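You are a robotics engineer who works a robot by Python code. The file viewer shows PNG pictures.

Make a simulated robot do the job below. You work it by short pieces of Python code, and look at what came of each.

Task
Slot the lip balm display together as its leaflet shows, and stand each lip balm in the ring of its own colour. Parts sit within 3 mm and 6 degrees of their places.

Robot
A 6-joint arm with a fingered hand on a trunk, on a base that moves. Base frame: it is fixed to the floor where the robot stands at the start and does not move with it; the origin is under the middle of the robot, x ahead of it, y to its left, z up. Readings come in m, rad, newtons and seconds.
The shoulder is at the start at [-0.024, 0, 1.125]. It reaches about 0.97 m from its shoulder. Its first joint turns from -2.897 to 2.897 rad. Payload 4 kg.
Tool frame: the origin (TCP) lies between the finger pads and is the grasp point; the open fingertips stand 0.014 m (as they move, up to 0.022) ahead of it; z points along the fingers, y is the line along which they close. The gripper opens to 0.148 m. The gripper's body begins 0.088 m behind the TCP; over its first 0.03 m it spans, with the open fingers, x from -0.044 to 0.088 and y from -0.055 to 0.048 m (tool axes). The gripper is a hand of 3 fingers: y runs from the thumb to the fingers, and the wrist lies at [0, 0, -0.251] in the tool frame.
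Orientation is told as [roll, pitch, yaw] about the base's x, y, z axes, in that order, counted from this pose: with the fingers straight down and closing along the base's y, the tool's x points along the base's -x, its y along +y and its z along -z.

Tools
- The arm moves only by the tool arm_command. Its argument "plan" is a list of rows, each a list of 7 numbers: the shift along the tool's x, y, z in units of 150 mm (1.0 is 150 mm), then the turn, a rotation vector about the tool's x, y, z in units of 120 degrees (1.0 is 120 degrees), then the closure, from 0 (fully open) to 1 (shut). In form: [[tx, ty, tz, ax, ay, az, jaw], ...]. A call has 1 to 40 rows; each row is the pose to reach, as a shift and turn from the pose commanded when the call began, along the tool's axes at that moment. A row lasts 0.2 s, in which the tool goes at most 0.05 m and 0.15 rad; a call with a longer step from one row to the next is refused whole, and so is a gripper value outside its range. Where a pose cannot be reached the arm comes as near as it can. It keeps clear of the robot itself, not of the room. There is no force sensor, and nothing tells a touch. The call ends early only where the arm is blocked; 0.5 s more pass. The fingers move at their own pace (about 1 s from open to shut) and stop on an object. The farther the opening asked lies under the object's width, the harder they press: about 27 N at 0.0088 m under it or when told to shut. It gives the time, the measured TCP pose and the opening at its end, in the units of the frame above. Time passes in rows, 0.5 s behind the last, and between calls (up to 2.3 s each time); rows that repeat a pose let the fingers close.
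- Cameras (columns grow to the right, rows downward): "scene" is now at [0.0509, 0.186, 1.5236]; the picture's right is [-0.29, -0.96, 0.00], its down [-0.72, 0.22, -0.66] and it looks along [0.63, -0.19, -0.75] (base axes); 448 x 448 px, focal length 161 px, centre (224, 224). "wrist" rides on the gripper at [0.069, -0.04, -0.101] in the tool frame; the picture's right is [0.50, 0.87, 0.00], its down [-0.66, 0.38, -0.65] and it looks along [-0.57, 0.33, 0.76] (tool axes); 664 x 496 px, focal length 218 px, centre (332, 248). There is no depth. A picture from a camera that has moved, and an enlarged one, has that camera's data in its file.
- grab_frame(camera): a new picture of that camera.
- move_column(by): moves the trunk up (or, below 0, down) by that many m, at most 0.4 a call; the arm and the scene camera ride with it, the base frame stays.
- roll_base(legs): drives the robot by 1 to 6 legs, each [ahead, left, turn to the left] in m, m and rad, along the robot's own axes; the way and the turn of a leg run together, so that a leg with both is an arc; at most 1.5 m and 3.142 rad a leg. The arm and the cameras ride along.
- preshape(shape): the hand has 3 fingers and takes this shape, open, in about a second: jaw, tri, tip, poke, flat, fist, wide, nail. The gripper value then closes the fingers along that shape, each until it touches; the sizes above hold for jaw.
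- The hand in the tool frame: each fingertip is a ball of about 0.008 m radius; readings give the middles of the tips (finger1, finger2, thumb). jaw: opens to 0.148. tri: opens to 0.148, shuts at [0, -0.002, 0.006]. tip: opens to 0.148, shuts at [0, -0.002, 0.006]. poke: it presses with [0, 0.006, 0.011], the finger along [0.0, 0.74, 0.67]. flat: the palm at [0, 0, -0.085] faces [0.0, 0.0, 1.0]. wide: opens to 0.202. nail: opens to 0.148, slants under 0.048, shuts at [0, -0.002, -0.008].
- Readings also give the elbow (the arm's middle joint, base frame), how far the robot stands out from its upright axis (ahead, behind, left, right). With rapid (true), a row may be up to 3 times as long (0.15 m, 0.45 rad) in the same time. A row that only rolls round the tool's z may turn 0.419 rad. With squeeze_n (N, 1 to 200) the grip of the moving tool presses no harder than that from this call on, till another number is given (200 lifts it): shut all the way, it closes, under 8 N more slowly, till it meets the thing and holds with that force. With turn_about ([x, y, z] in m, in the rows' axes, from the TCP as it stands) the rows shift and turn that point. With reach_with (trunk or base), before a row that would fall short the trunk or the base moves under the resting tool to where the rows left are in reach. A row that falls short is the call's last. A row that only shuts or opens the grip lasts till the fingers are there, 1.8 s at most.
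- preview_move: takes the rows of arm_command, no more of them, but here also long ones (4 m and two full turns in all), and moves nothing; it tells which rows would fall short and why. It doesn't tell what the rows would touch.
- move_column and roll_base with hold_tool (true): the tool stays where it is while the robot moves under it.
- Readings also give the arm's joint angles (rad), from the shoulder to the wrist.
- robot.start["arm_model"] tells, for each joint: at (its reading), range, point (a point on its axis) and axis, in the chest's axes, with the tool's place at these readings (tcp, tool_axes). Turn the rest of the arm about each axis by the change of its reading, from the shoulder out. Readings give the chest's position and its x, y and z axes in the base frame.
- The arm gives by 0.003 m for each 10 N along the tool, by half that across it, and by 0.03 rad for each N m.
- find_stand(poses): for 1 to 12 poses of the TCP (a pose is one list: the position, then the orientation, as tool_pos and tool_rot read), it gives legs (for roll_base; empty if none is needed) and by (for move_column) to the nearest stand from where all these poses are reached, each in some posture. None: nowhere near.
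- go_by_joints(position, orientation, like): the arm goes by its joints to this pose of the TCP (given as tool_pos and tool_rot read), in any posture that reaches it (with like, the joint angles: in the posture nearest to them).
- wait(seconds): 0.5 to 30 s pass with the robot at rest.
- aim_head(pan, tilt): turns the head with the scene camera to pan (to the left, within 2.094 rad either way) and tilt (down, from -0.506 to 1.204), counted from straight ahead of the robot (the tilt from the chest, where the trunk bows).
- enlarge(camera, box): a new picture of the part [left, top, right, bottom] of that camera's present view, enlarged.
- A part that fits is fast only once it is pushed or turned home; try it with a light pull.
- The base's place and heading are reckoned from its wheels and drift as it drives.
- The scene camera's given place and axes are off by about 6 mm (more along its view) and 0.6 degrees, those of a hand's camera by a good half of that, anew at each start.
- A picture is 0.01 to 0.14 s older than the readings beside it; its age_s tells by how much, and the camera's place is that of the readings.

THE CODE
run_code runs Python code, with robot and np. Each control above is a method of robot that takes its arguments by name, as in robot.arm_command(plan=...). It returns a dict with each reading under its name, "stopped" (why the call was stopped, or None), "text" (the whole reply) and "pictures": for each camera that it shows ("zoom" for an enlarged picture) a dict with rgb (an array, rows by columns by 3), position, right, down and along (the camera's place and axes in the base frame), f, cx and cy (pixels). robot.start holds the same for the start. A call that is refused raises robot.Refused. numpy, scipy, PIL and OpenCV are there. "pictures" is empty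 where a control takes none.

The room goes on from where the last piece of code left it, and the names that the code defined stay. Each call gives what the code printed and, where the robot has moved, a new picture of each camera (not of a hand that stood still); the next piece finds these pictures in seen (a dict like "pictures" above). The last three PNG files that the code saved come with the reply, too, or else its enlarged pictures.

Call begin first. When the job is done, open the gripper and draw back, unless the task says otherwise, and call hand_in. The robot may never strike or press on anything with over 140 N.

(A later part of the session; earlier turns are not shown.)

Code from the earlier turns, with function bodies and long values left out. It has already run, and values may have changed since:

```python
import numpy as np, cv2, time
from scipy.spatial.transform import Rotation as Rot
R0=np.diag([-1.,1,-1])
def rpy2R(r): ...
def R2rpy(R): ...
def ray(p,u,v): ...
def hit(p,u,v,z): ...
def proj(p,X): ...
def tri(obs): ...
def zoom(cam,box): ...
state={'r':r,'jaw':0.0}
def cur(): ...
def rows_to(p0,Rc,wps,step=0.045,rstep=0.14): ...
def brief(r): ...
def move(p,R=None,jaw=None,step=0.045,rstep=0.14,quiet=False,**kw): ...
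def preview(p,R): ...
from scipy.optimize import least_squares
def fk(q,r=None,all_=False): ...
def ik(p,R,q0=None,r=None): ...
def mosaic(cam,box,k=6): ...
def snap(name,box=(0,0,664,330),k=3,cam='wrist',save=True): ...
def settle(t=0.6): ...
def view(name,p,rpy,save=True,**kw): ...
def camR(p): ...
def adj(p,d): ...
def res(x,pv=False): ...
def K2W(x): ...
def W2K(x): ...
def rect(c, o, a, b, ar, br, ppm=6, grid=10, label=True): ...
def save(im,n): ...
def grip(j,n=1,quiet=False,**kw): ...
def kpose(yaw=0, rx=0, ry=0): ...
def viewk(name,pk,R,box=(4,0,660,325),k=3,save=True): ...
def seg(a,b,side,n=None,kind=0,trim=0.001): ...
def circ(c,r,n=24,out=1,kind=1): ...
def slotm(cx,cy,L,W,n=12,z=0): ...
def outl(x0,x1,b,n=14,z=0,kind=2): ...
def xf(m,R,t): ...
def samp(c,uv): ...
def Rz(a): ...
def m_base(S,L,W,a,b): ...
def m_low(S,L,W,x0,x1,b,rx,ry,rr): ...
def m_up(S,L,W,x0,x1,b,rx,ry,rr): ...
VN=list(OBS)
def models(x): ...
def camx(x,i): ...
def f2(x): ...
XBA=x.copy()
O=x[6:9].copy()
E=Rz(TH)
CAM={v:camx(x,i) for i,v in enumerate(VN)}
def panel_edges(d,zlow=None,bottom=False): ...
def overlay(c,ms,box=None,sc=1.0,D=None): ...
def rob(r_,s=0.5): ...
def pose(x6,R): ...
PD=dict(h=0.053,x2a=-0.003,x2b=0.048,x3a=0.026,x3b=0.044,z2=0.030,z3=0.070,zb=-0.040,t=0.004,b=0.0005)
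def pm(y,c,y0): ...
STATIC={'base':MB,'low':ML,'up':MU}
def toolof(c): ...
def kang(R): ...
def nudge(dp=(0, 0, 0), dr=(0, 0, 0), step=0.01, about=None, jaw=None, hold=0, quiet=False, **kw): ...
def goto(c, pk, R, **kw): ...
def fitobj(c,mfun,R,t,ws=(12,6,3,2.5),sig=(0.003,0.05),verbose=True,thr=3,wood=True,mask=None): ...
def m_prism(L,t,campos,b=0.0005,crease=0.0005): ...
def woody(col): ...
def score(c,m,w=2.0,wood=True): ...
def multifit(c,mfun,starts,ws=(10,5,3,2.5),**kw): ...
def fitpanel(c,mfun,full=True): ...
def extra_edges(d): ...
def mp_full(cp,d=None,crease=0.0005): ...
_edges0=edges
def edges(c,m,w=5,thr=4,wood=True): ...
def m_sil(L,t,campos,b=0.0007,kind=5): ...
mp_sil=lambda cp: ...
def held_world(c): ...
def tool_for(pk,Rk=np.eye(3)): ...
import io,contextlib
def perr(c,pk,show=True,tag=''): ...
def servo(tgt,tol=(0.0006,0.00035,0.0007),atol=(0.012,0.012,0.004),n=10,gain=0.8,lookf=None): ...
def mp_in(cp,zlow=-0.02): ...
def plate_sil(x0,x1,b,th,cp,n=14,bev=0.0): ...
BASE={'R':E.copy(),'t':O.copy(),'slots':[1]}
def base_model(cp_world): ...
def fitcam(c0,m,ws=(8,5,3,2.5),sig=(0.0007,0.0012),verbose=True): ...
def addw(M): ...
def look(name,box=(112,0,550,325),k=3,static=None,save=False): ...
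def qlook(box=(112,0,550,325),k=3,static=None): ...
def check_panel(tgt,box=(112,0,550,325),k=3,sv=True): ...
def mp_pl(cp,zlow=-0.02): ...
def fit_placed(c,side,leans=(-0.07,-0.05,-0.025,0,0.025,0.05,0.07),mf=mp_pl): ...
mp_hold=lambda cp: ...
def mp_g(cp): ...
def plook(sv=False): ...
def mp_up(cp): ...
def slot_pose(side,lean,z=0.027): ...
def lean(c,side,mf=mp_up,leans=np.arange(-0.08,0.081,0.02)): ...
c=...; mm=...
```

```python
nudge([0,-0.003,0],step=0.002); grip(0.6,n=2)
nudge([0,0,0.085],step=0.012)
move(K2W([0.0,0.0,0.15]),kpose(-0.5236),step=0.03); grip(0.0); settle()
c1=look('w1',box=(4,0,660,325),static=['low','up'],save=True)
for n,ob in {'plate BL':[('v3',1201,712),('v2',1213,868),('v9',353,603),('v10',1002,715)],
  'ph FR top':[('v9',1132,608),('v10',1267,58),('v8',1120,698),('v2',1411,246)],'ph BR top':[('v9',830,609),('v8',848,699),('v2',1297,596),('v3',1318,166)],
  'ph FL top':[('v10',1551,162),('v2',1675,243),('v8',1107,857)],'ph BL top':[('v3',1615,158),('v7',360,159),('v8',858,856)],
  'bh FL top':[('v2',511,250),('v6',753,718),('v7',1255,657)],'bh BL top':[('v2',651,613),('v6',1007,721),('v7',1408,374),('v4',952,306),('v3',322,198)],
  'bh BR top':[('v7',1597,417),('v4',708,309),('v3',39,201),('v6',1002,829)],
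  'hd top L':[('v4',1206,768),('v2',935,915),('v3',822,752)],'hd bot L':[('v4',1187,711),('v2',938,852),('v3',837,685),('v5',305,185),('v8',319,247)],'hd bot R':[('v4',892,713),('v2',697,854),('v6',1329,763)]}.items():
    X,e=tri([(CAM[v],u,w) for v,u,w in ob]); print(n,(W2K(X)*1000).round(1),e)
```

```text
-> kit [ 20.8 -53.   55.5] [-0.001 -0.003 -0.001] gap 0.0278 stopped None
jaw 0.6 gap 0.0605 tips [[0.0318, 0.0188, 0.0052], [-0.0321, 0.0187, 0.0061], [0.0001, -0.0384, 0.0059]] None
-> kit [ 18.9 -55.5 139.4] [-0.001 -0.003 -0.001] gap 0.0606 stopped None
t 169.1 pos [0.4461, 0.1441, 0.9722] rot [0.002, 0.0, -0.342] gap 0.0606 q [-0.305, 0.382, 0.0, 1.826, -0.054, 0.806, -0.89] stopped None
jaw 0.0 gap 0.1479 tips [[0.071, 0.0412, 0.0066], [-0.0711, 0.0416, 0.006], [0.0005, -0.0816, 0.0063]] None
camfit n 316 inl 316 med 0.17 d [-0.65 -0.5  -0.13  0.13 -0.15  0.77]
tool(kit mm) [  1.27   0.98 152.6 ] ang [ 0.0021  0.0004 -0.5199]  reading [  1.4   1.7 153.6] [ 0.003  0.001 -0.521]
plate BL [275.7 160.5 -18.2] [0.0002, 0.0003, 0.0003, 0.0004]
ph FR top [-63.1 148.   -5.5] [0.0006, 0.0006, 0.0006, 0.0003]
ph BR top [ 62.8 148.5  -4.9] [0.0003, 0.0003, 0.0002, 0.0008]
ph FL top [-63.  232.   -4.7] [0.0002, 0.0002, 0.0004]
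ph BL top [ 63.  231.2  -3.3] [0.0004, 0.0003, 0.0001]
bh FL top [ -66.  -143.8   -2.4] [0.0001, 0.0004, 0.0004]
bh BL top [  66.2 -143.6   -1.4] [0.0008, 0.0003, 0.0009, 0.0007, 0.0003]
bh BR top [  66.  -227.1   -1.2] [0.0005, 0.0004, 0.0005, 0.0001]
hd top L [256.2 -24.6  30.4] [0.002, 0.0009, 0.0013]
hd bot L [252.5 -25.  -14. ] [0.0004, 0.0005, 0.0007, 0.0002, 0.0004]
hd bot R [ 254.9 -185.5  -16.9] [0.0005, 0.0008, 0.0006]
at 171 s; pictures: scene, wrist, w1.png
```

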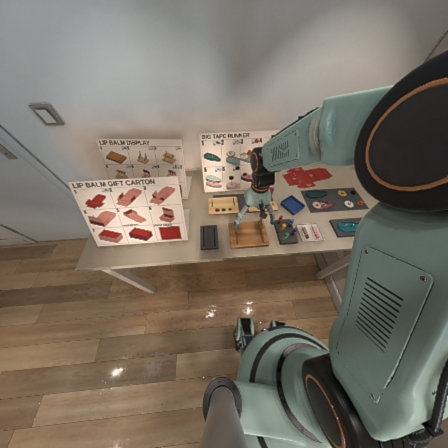

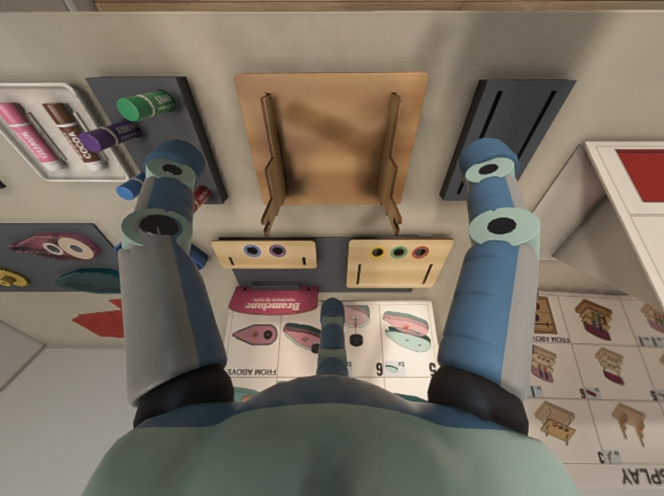

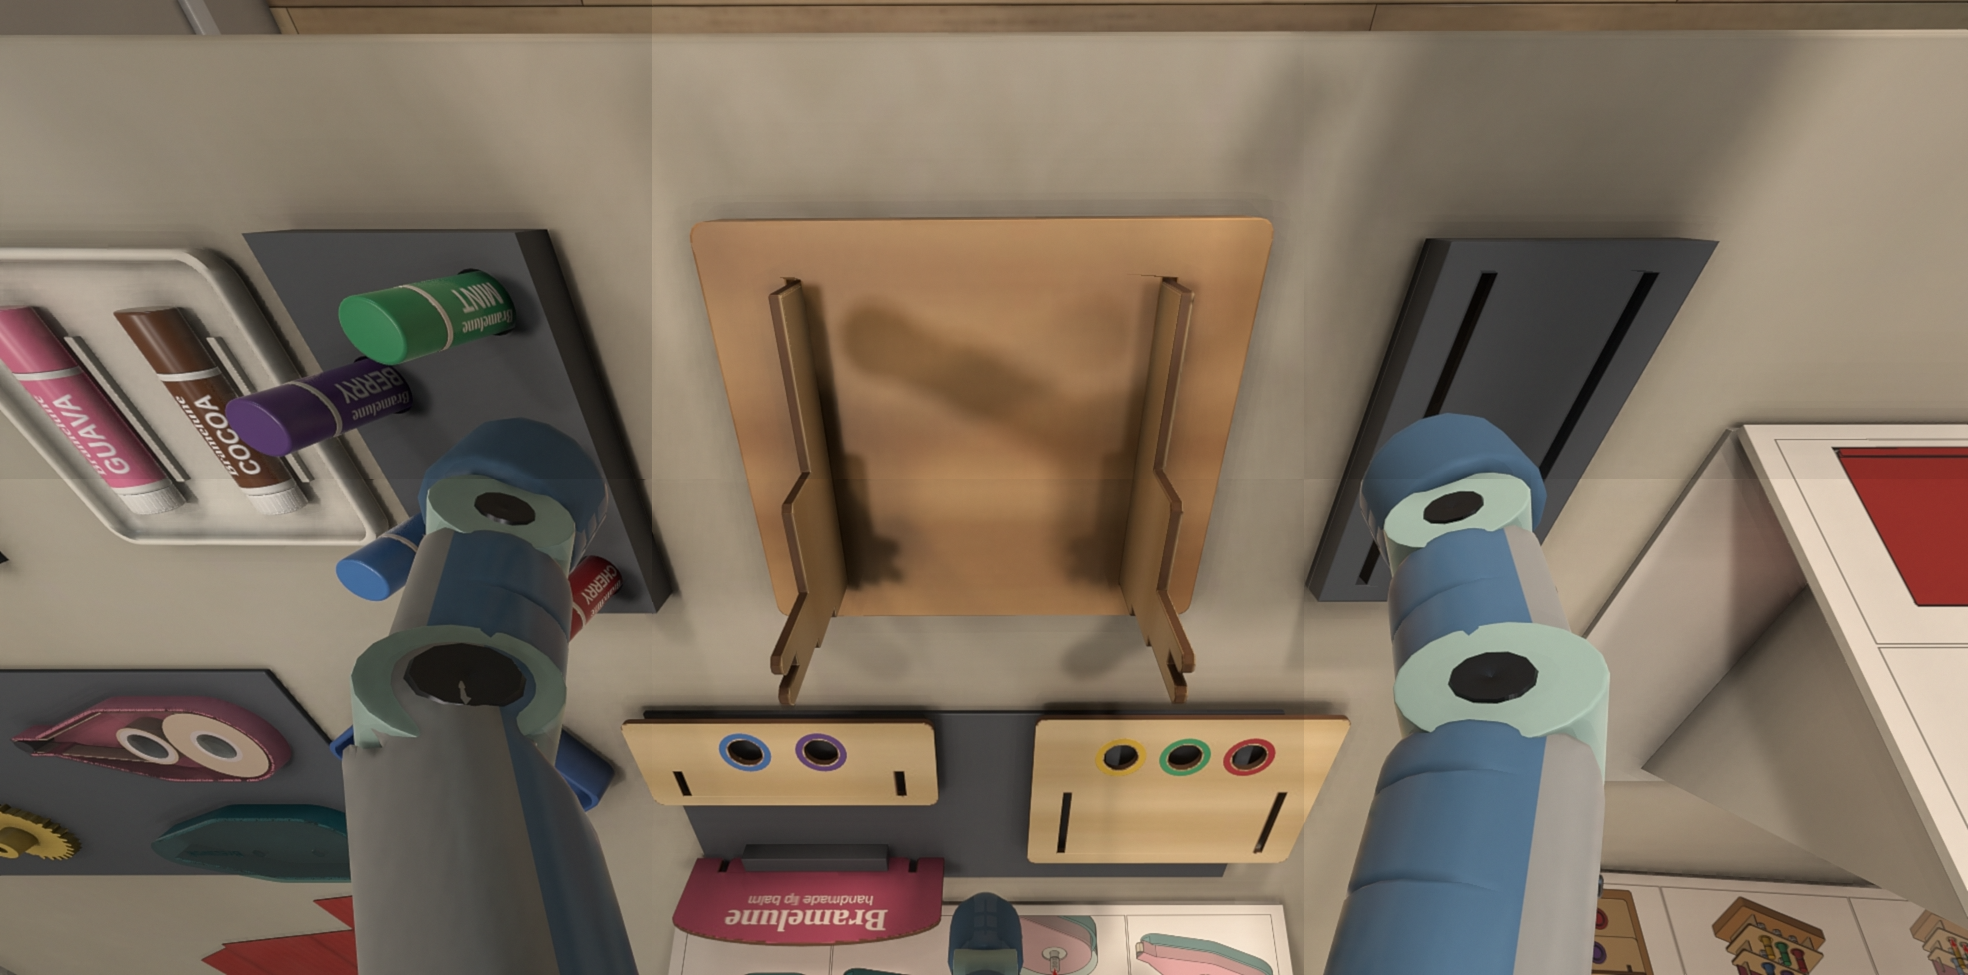

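```python
_edges1=edges
def tably(col): return (col[...,0]>col[...,2]*1.08)&(col[...,0]<col[...,2]*1.5)&(col[...,0]>col[...,1])&(col[...,0]<col[...,1]*1.2)&(col[...,0]>55)
def greyd(col): return (np.abs(col[...,0]-col[...,2])<0.16*col.mean(-1)+4)&(col.mean(-1)<125)
def edges(c,m,w=5,thr=4,wood=True):
    pt,n,ok=_edges1(c,m,w,thr,wood)
    i6=m[:,9]==6
    if i6.any():
        m2=m[i6].copy(); m2[:,9]=0
        p2,n2,ok2=_edges0(c,m2,w,4,False)
        k=c['f']/652
        o=samp(c,(p2+n2*4*k)[:,None,:])[:,0]; i_=samp(c,(p2-n2*3*k)[:,None,:])[:,0]
        pt[i6]=p2; n[i6]=n2; ok[i6]=ok2&tably(o)&greyd(i_)
    return pt,n,ok
def box_sil(b,cp,n=12):
    x0,x1,y0,y1,zt,zb,yaw=b; out=[]; ctr=np.array([(x0+x1)/2,(y0+y1)/2,0])
    for a_,b_,nn in [([x0,y0],[x0,y1],[-1,0]),([x1,y0],[x1,y1],[1,0]),([x0,y1],[x1,y1],[0,1]),([x0,y0],[x1,y0],[0,-1])]:
        nn=np.array(nn+[0.]); z=zb if nn@(cp-np.r_[a_,0])>0 else zt
        out.append(seg(a_+[z],b_+[z],nn,n,6,0.004))
    m=np.vstack(out); m[:,:3]-=ctr
    return xf(m,E@Rz(yaw),K2W(ctr))
BOX={'ph':[-0.063,0.063,0.1482,0.232,-0.0045,-0.020,0],'bh':[-0.066,0.066,-0.2275,-0.1437,-0.002,-0.020,0],'pl':[0.130,0.2757,-0.177,0.1605,-0.018,-0.020,0]}
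for name in BOX:
    b=np.array(BOX[name]); b_i=b.copy(); nn=30 if name=='pl' else 14
    for w in (8,4,3):
        D=[edges(CAM[v],box_sil(b,W2K(CAM[v]['position']),nn),w) for v in VN]
        def g(b):
            out=[(b-b_i)/np.r_[[0.01]*4,0.002,0.001,0.01]]
            for v,(pt,n,ok) in zip(VN,D):
                m=box_sil(b,W2K(CAM[v]['position']),nn); out.append(rob(((proj(CAM[v],m[ok,:3])-pt[ok])*n[ok]).sum(1),0.7))
            return np.concatenate(out)
        sol=least_squares(g,b,x_scale=0.001); b=sol.x
    BOX[name]=b; print(name,(b*1000).round(2),len(sol.fun),np.median(np.abs(sol.fun)))
STATIC['ph']=lambda cp:box_sil(BOX['ph'],W2K(cp),16)
STATIC['bh']=lambda cp:box_sil(BOX['bh'],W2K(cp),16)
STATIC['pl']=lambda cp:box_sil(BOX['pl'],W2K(cp),30)
def statics(c,names): return np.vstack([STATIC[s](c['position']) if callable(STATIC[s]) else STATIC[s] for s in names])
def refit(c,names,**kw):
    c=fitcam(c,statics(c,names),**kw); c['tool']=toolof(c); return c
def fit_base(c,update=True,ws=(8,4,2.5)):
    mf=lambda cp:plate_sil(-0.068,0.068,0.090,0.020,cp,24)
    R,t,mm=fitobj(c,mf,BASE['R'],BASE['t'],ws=ws,sig=(np.array([0.01,0.01,0.00002]),np.array([1e-4,1e-4,0.1])))
    if update: BASE['R']=Rz(Rot.from_matrix(R).as_rotvec()[2]); BASE['t']=np.r_[t[:2],O[2]]
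    return mm
for v in ('v2','v7'): addw(CAM[v]); fit_base(CAM[v],False)
c1=refit(c1,['low','up','ph','bh','pl']); mm=fit_base(c1)
_,_,m1=lean(c1,1); _,_,m2=lean(c1,-1)
save(overlay(c1,[c1['mm'],mm,m1,m2],(200,150,1750,900),1.1),'a')
```

```text
ph [-63.05  63.22 148.2  232.32  -4.21 -19.99   0.33] 266 0.1385736284101114
bh [ -65.9    66.13 -227.04 -142.85   -0.24  -19.72   -0.38] 146 0.1435137420897806
pl [ 132.81  275.35 -180.07  160.26  -16.84  -20.38   -0.41] 176 0.11812623109720848
obj n 96 inl 96 med 0.11 pos [0.12 0.07 0.  ] ang [ 0.      0.     -0.0001] sd [0.02 0.02 0.01 0.04 0.04 0.36]
obj n 96 inl 95 med 0.35 pos [0.6 0.1 0. ] ang [-0.      0.     -0.0011] sd [0.03 0.03 0.01 0.04 0.04 0.5 ]
camfit n 425 inl 425 med 0.13 d [-0.04  0.02  0.03  0.03  0.11  0.24]
obj n 92 inl 91 med 0.19 pos [-0.63  0.54  0.  ] ang [0.     0.     0.0037] sd [0.02 0.02 0.01 0.04 0.04 0.35]
panel 1 lean [-0.0034  0.0035  0.0057] org [-0.14 59.01 26.97] tip [35.11 59.45 96.85] n 42 sc 38.6
panel -1 lean [-0.0011  0.0011 -0.001 ] org [  0.32 -59.86  27.  ] tip [ 35.4  -59.82  96.97] n 46 sc 42.5
at 171 s; pictures: a.png
```

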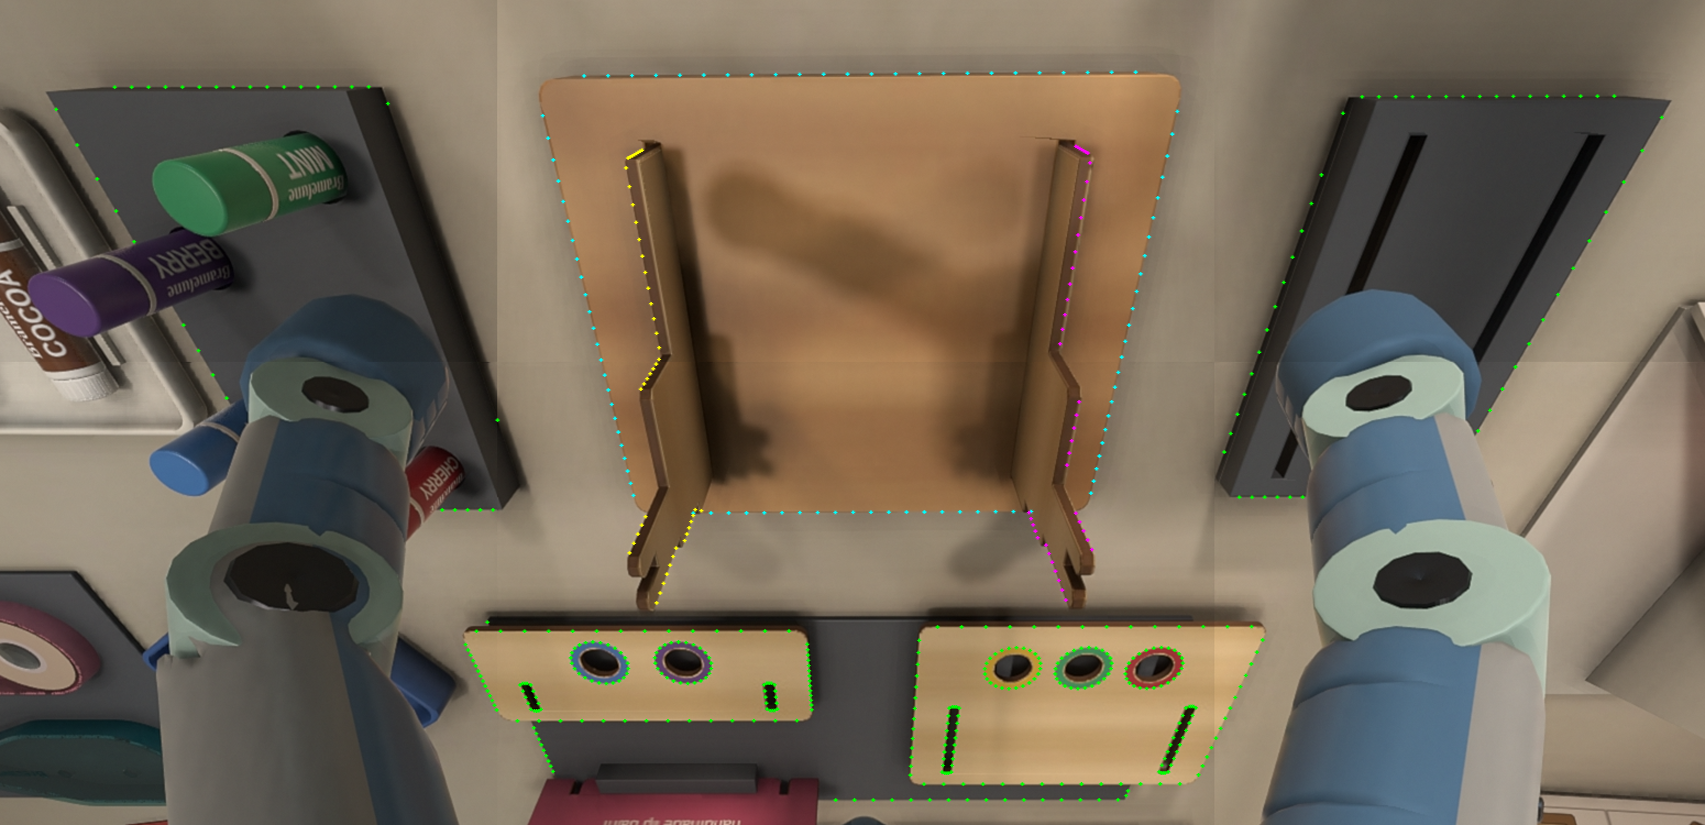

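```python
GS=np.array([0.1851,0.0942,0.0015])
move(K2W([0.1851,0.0942,0.15]),kpose(0),step=0.035)
move(K2W([0.1851,0.0942,0.06]),kpose(0),step=0.025); settle()
c=look('a',box=(4,0,660,325))
goto(c,GS+[0,0,0.020],kpose(0),hold=2)
c=look('a',box=(4,0,660,325))
save(overlay(c,[c['mm']],None,0.8),'a')
```

```text
t 172.6 pos [0.6115, 0.2697, 0.9692] rot [-0.005, 0.007, 0.187] gap 0.1478 q [-0.412, 0.956, 0.0, 0.744, -0.056, 1.328, -1.335] stopped None
t 173.8 pos [0.6089, 0.2662, 0.8777] rot [0.006, -0.003, 0.176] gap 0.1478 q [-0.4, 1.026, 0.0, 0.869, -0.052, 1.119, -1.328] stopped None
camfit n 245 inl 243 med 0.21 d [-0.63 -1.06  0.76  0.11  0.03  0.41]
tool(kit mm) [183.08  93.13  58.95] ang [ 0.0048 -0.0044 -0.0052]  reading [183.8  92.2  58.8] [ 0.006 -0.005 -0.006]
-> kit [185.6  93.   20.4] [-0.001 -0.001  0.001] gap 0.1478 stopped None
camfit n 228 inl 211 med 0.35 d [-0.12 -0.7  -0.08  0.33  0.63 -2.05]
tool(kit mm) [185.24  93.47  19.42] ang [-0.0009 -0.0005  0.0008]  reading [185.6  93.   20.4] [-0.001 -0.001  0.001]
at 176 s; pictures: scene, wrist, a.png
```

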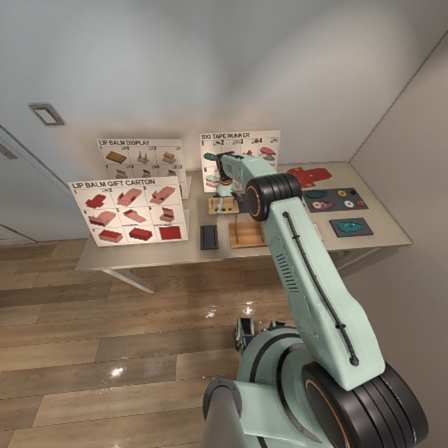

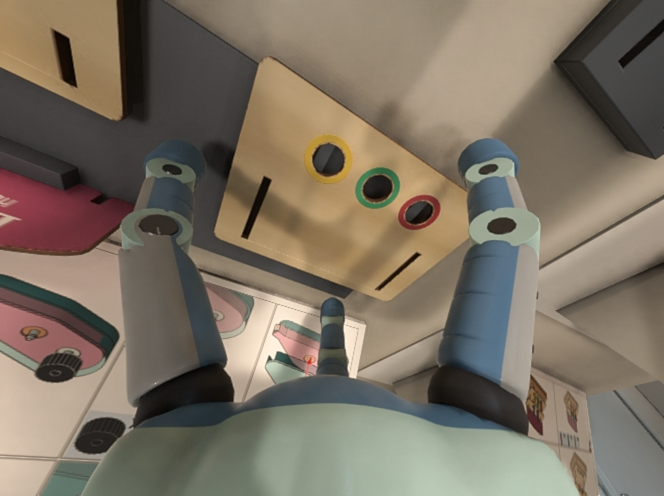

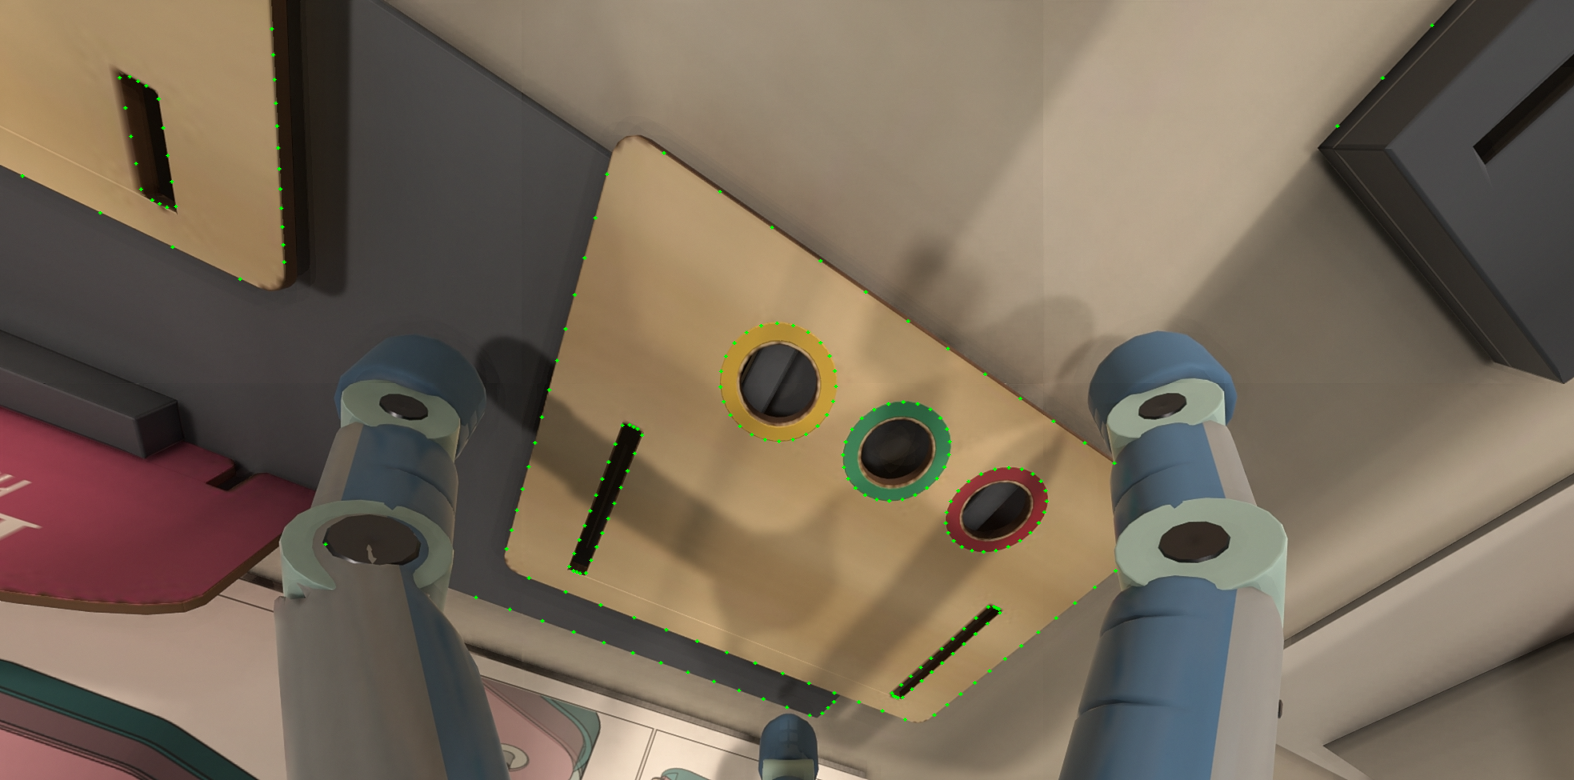

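```python
goto(c,GS+[0,0,0.008],kpose(0),step=0.005,hold=2)
c=look('a',static=['low','up'])
goto(c,GS,kpose(0),step=0.003,hold=2)
c=look('a',box=(112,0,550,325),static=['low','up'])
save(overlay(c,[c['mm']],None,1),'a')
z=zoom('scene',[195,175,255,235]); save(z['rgb'],'b')
```

```text
-> kit [185.1  94.2  11.7] [-0.001 -0.001  0.001] gap 0.1478 stopped None
camfit n 174 inl 167 med 0.33 d [ 0.36  0.29  0.59 -1.32  0.72  0.38]
tool(kit mm) [185.95  94.93  10.1 ] ang [ 0.0001 -0.002   0.0006]  reading [185.1  94.2  11.7] [-0.001 -0.001  0.001]
-> kit [186.   93.8   2.6] [-0.001 -0.001  0.001] gap 0.1478 stopped None
camfit n 170 inl 164 med 0.35 d [ 0.18 -0.31  0.09 -1.14  0.48  0.23]
tool(kit mm) [185.93  93.91   2.07] ang [ 0.0006 -0.0014  0.0006]  reading [186.   93.8   2.6] [-0.001 -0.001  0.001]
at 178 s; pictures: scene, wrist, a.png, b.png
```

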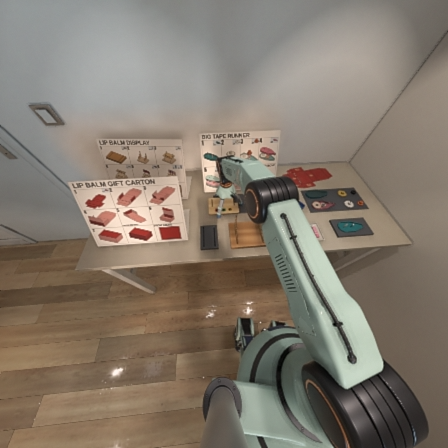

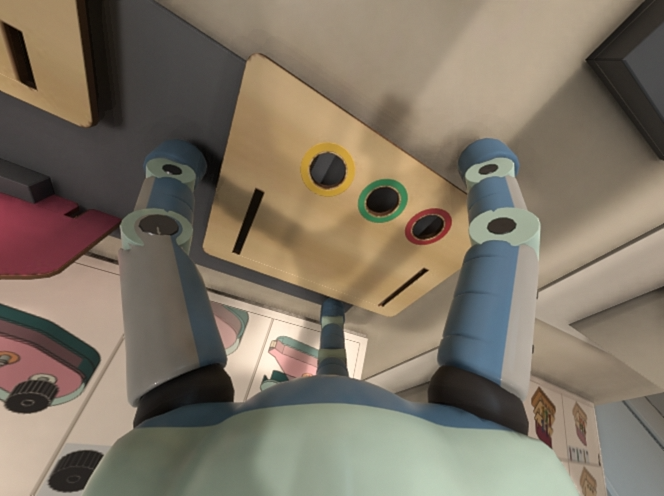

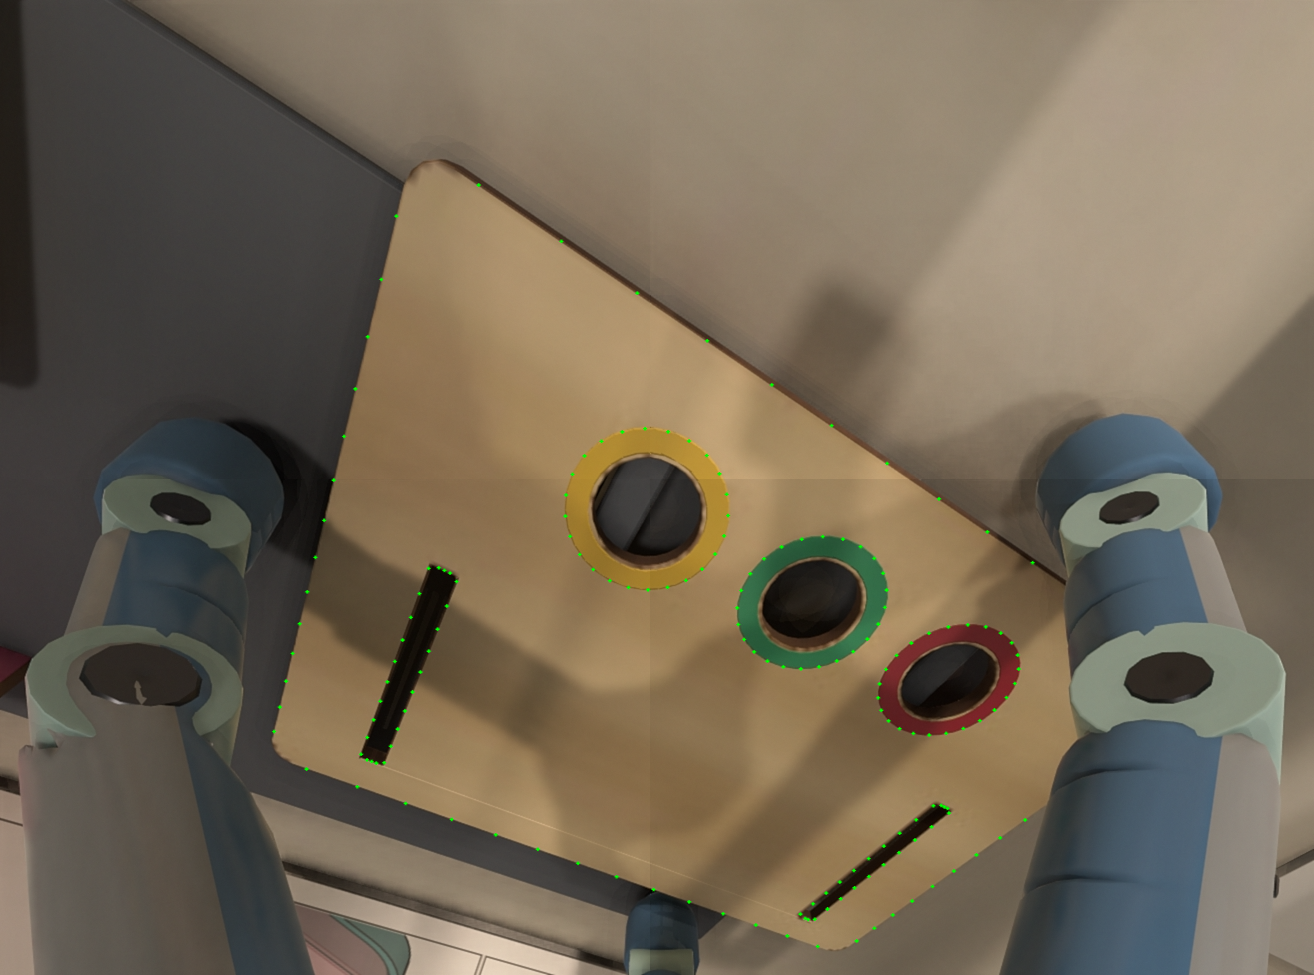

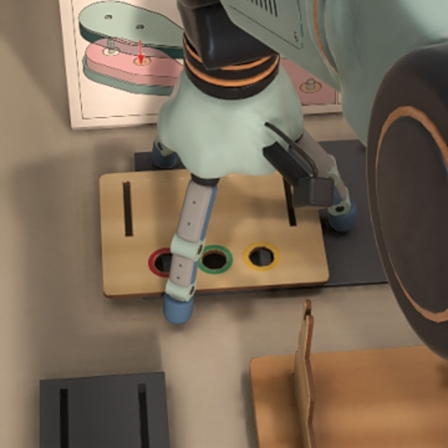

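```python
S_,L_,W_,a_,b_,L2,W2,x0,x1,b2,rx,ry,rr,L3,W3,x03,x13,rx3,ry3=XBA[18:37]
LOW=dict(x0=x0,x1=x1,L=L2,rx=rx,ry=[-ry,0,ry]); UP=dict(x0=x03,x1=x13,L=L3,rx=rx3,ry=[-ry3,ry3])
def shelf_model(d,slots=True):
    def mf(cp):
        ms=[circ([d['rx'],y_,0],rr,32) for y_ in d['ry']]
        if slots: ms+=[slotm(0,s_*0.06,d['L'],0.0051,8) for s_ in (-1,1)]
        o=outl(d['x0'],d['x1'],0.08,16); 
        vis=((cp-o[:,:3])*o[:,6:9]).sum(1)<0; o[vis,9]=0
        return np.vstack(ms+[o])
    return mf
mlow=shelf_model(LOW)
def fit_held(c,mf,R=None,t=None,ws=(14,8,4,2.5),**kw):
    pT,RT=c['tool']
    if R is None: R,t=held_world(c)
    R,t,mm=fitobj(c,mf,R,t,ws=ws,**kw)
    state['held']=(RT.T@R,RT.T@(t-pT))
    print('   in tool',(state['held'][1]*1000).round(2),Rot.from_matrix(R0@state['held'][0]).as_rotvec().round(4))
    return R,t,mm
grip(0.05,n=2,squeeze_n=7)
grip(1.0,n=6,squeeze_n=7)
c=look('a',box=(4,0,660,325),static=['up','ph','pl'])
R,t,mm=fit_held(c,mlow,Rz(XBA[13]),XBA[10:13],ws=(25,14,8,4,2.5))
save(overlay(c,[c['mm'],mm],(300,0,1700,975),1),'a')
```

```text
jaw 0.05 gap 0.1386 tips [[0.068, 0.0388, 0.0056], [-0.0677, 0.0386, 0.0062], [-0.0008, -0.0779, 0.0062]] None
jaw 1.0 gap 0.1298 tips [[0.0628, 0.0349, 0.0064], [-0.0632, 0.0357, 0.0066], [0.0003, -0.0707, 0.0072]] None
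camfit n 43 inl 41 med 0.41 d [ 0.02 -0.11 -0.03  0.25  0.63 -0.33]
tool(kit mm) [185.87  93.68   2.47] ang [-0.0012 -0.0006  0.0012]  reading [186.   93.7   2.9] [-0.002 -0.001  0.001]
obj n 190 inl 178 med 0.33 pos [207.1  108.32  -2.07] ang [-0.0018  0.0028 -0.0039] sd [0.02 0.01 0.02 0.37 0.48 0.26]
   in tool [-21.25  14.61   4.54] [-0.0006  0.0034 -0.0051]
at 181 s; pictures: scene, wrist, a.png
```

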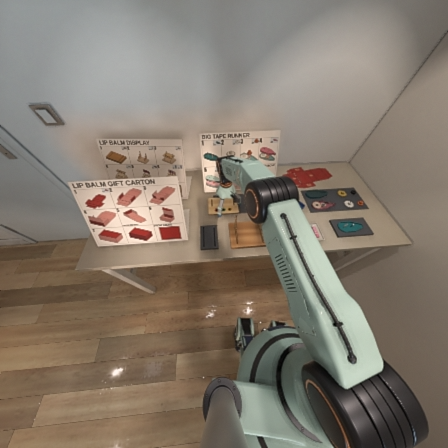

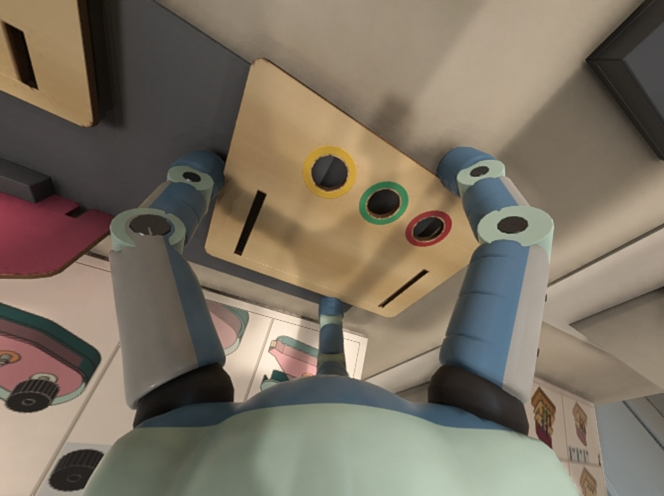

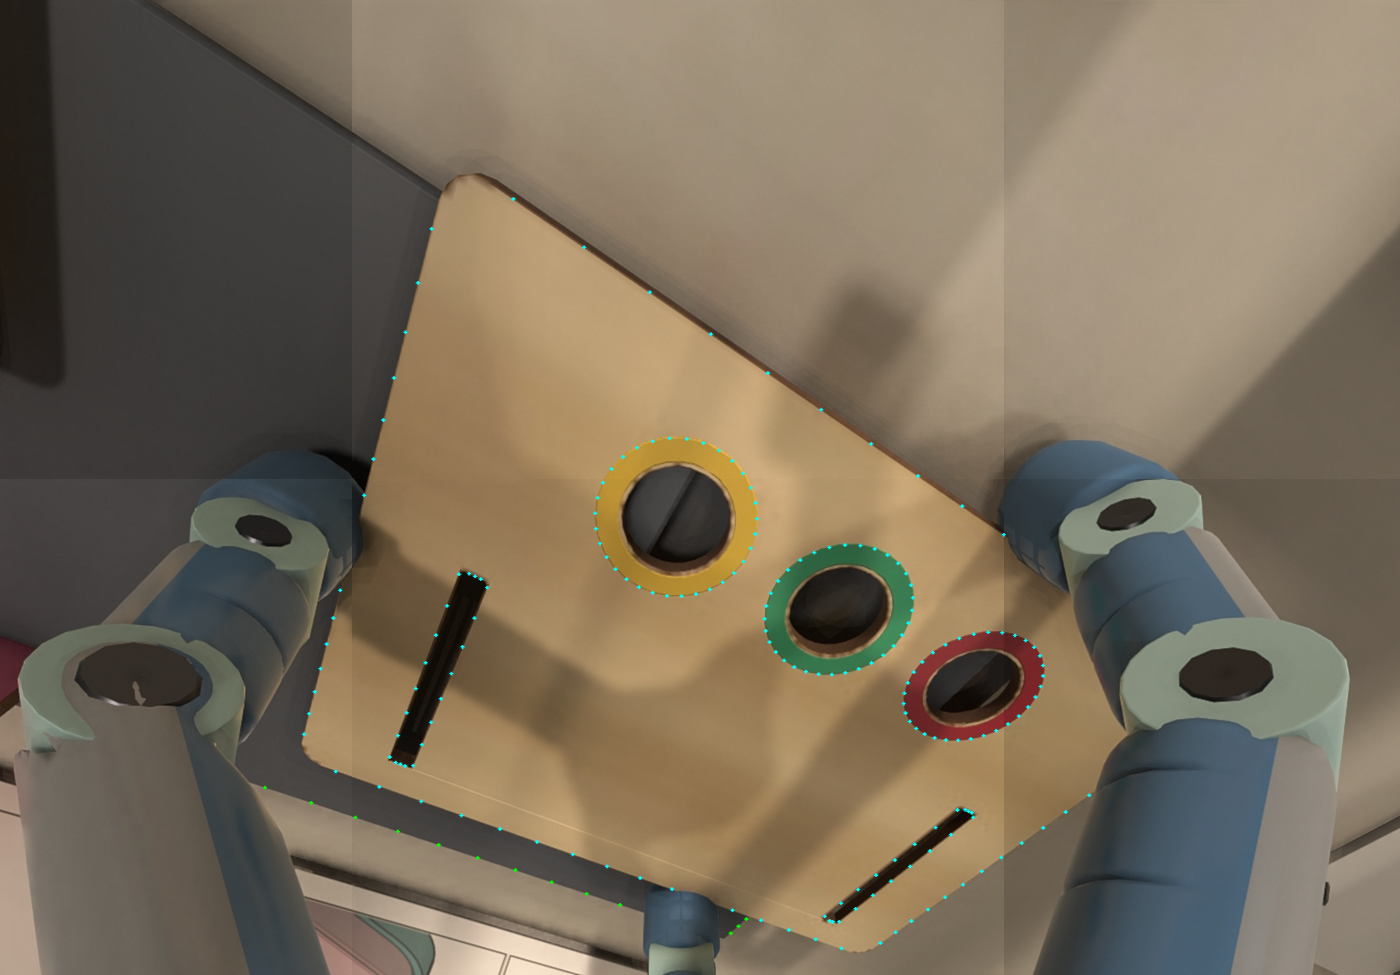

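```python
nudge([0,0,0.006],step=0.002,hold=3)
c=look('a',box=(112,0,550,325),static=['up','ph','pl']); R,t,mm=fit_held(c,mlow)
settle(2.0)
c=look('a',box=(112,0,550,325),static=['up','ph','pl']); R,t,mm=fit_held(c,mlow)
print(state['r']['finger_gap'],state['r']['fingertips'])
save(overlay(c,[c['mm'],mm],None,0.7),'a')
```

```text
-> kit [185.4  94.2   9.7] [-0.001 -0.001  0.001] gap 0.1298 stopped None
camfit n 12 inl 11 med 0.05 d [-0.43  0.32 -0.07 -0.19 -0.29  0.  ]
tool(kit mm) [184.46  95.35   9.01] ang [-0.0011 -0.0025  0.001 ]  reading [185.4  94.2   9.7] [-0.001 -0.001  0.001]
obj n 190 inl 176 med 0.34 pos [205.57 110.27   4.32] ang [ 0.0014  0.0012 -0.0009] sd [0.02 0.01 0.02 0.37 0.49 0.27]
   in tool [-21.11  14.9    4.73] [ 0.0025  0.0037 -0.0019]
camfit n 12 inl 11 med 0.05 d [-0.45  0.37 -0.08 -0.22 -0.3  -0.02]
tool(kit mm) [184.39  95.37   8.95] ang [-0.0011 -0.0024  0.001 ]  reading [185.4  94.2   9.6] [-0.001 -0.001  0.001]
obj n 189 inl 179 med 0.36 pos [205.56 110.6    4.28] ang [ 0.0044  0.0013 -0.0021] sd [0.02 0.01 0.02 0.38 0.49 0.28]
   in tool [-21.18  15.22   4.71] [ 0.0055  0.0038 -0.0031]
0.1299 [[0.0628, 0.0358, 0.0059], [-0.0634, 0.0352, 0.005], [0.0003, -0.0707, 0.0072]]
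at 185 s; pictures: scene, wrist, a.png
```

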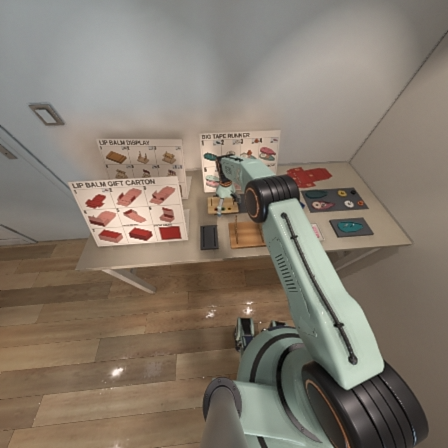

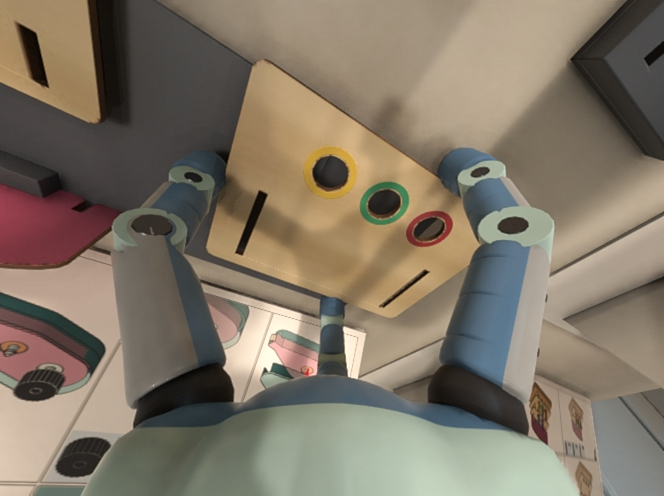

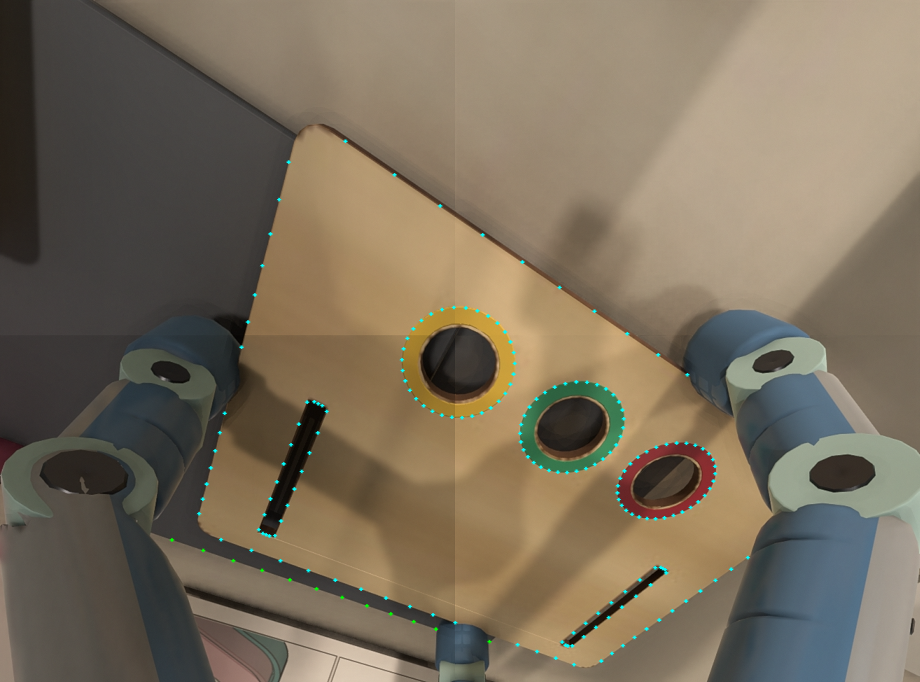

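```python
def hl(mf):
    c=qlook(static=['up','ph','pl'])
    with contextlib.redirect_stdout(io.StringIO()): R,t,mm=fit_held(c,mf)
    print(state['r']['time_s'],'in tool',(state['held'][1]*1000).round(2),Rot.from_matrix(R0@state['held'][0]).as_rotvec().round(4),state['r']['finger_gap'],state['r']['fingertips'])
    return c,mm
for i in range(3):
    settle(3.0); c,mm=hl(mlow)
save(overlay(c,[mm],None,0.5),'a')
```

```text
187.6 in tool [-21.2   15.22   4.58] [-0.0005  0.0039 -0.0037] 0.1295 [[0.0614, 0.0361, 0.006], [-0.0634, 0.0352, 0.005], [0.0003, -0.0707, 0.0072]]
190.6 in tool [-21.05  15.49   4.54] [-0.0001  0.0042 -0.0013] 0.1295 [[0.0626, 0.0364, 0.0058], [-0.0625, 0.0358, 0.0058], [0.0003, -0.0707, 0.0072]]
193.6 in tool [-21.2   15.51   4.55] [ 0.0026  0.004  -0.0041] 0.1298 [[0.0625, 0.0362, 0.0068], [-0.0629, 0.036, 0.0058], [0.0003, -0.0707, 0.0072]]
at 194 s; pictures: scene, wrist, a.png
```

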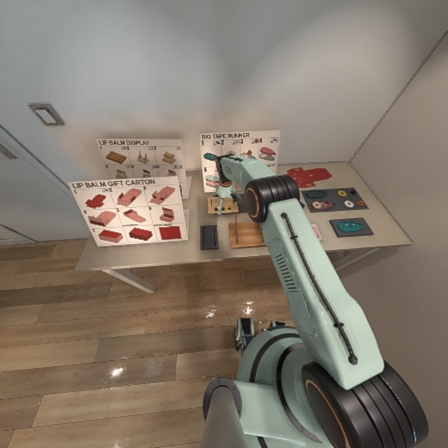

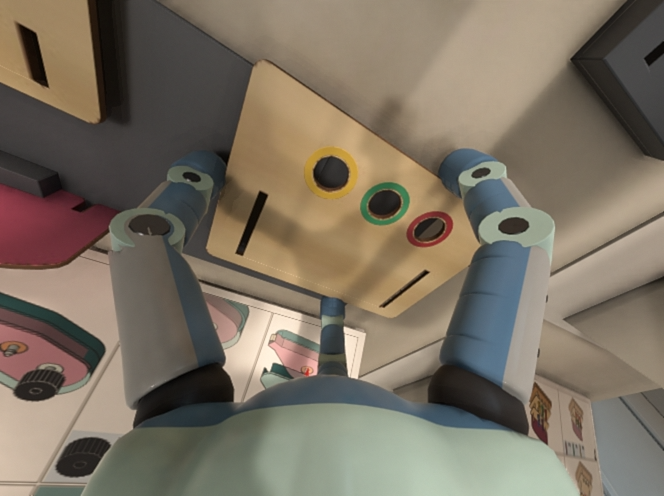

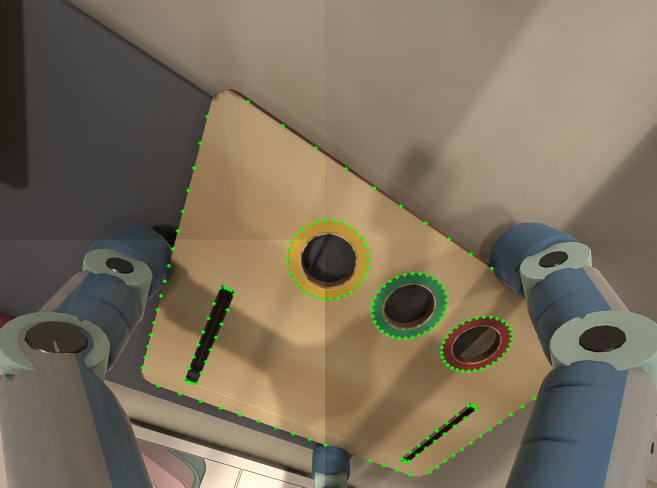

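```python
STATIC.pop('low')
def B2W(x): return BASE['t']+BASE['R']@np.array(x,float)
def W2B(x): return (np.array(x)-BASE['t'])@BASE['R']
def smooth(p,R=None,step=0.03,**kw):
    # eased straight move to a world pose
    p0,Rc=cur(); R=Rc if R is None else R
    rv=Rot.from_matrix(Rc.T@R).as_rotvec(); L=np.linalg.norm(p-p0)
    n=int(max(2,np.ceil(L/step*1.57),np.ceil(np.linalg.norm(rv)/0.14*1.57))); assert n<=38,n
    wps=[(p0+(p-p0)*s,Rc@Rot.from_rotvec(rv*s).as_matrix(),state['jaw']) for s in (1-np.cos(np.pi*np.arange(1,n+1)/n))/2]
    rows=rows_to(p0,Rc,wps,0.05,0.15); rows+=[rows[-1]]*2
    r=robot.arm_command(plan=rows,**kw); state['r']=r
    print('-> kit',(W2K(r['tool_pos'])*1000).round(1),kang(rpy2R(r['tool_rot'])).round(3),'gap',r['finger_gap'],'stopped',r['stopped'])
    return r
def tool_forB(pb,Rb=np.eye(3)):
    Rh,th=state['held']; RT=BASE['R']@Rb@Rh.T; return B2W(pb)-RT@th,RT
smooth(K2W([0.185,0.094,0.130]),step=0.025)
p,R=tool_forB([0.0225,0,0.125]); smooth(p,R,step=0.03)
c=look('a',box=(4,0,660,325)); R,t,mm=fit_held(c,mlow)
print(W2B(t)*1000)
save(overlay(c,[c['mm'],mm],None,1),'a')
```

```text
-> kit [185.6  93.7 127.9] [-0.001 -0.001  0.001] gap 0.1298 stopped None
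-> kit [  0.9 -14.9 129.5] [-0.001 -0.003  0.001] gap 0.1299 stopped None
camfit n 93 inl 86 med 0.16 d [-0.87  0.45 -0.4   0.54 -0.22 -1.23]
tool(kit mm) [  0.25 -14.73 129.73] ang [-0.0007 -0.0021  0.0001]  reading [  0.9 -14.9 129.5] [-0.001 -0.003  0.001]
obj n 189 inl 165 med 0.44 pos [ 21.4    0.85 125.25] ang [ 0.0024  0.0033 -0.0012] sd [0.02 0.02 0.02 0.4  0.48 0.29]
   in tool [-21.14  15.58   4.52] [ 0.0031  0.0055 -0.0013]
[ 22.0264   0.226  125.25  ]
at 199 s; pictures: scene, wrist, a.png
```

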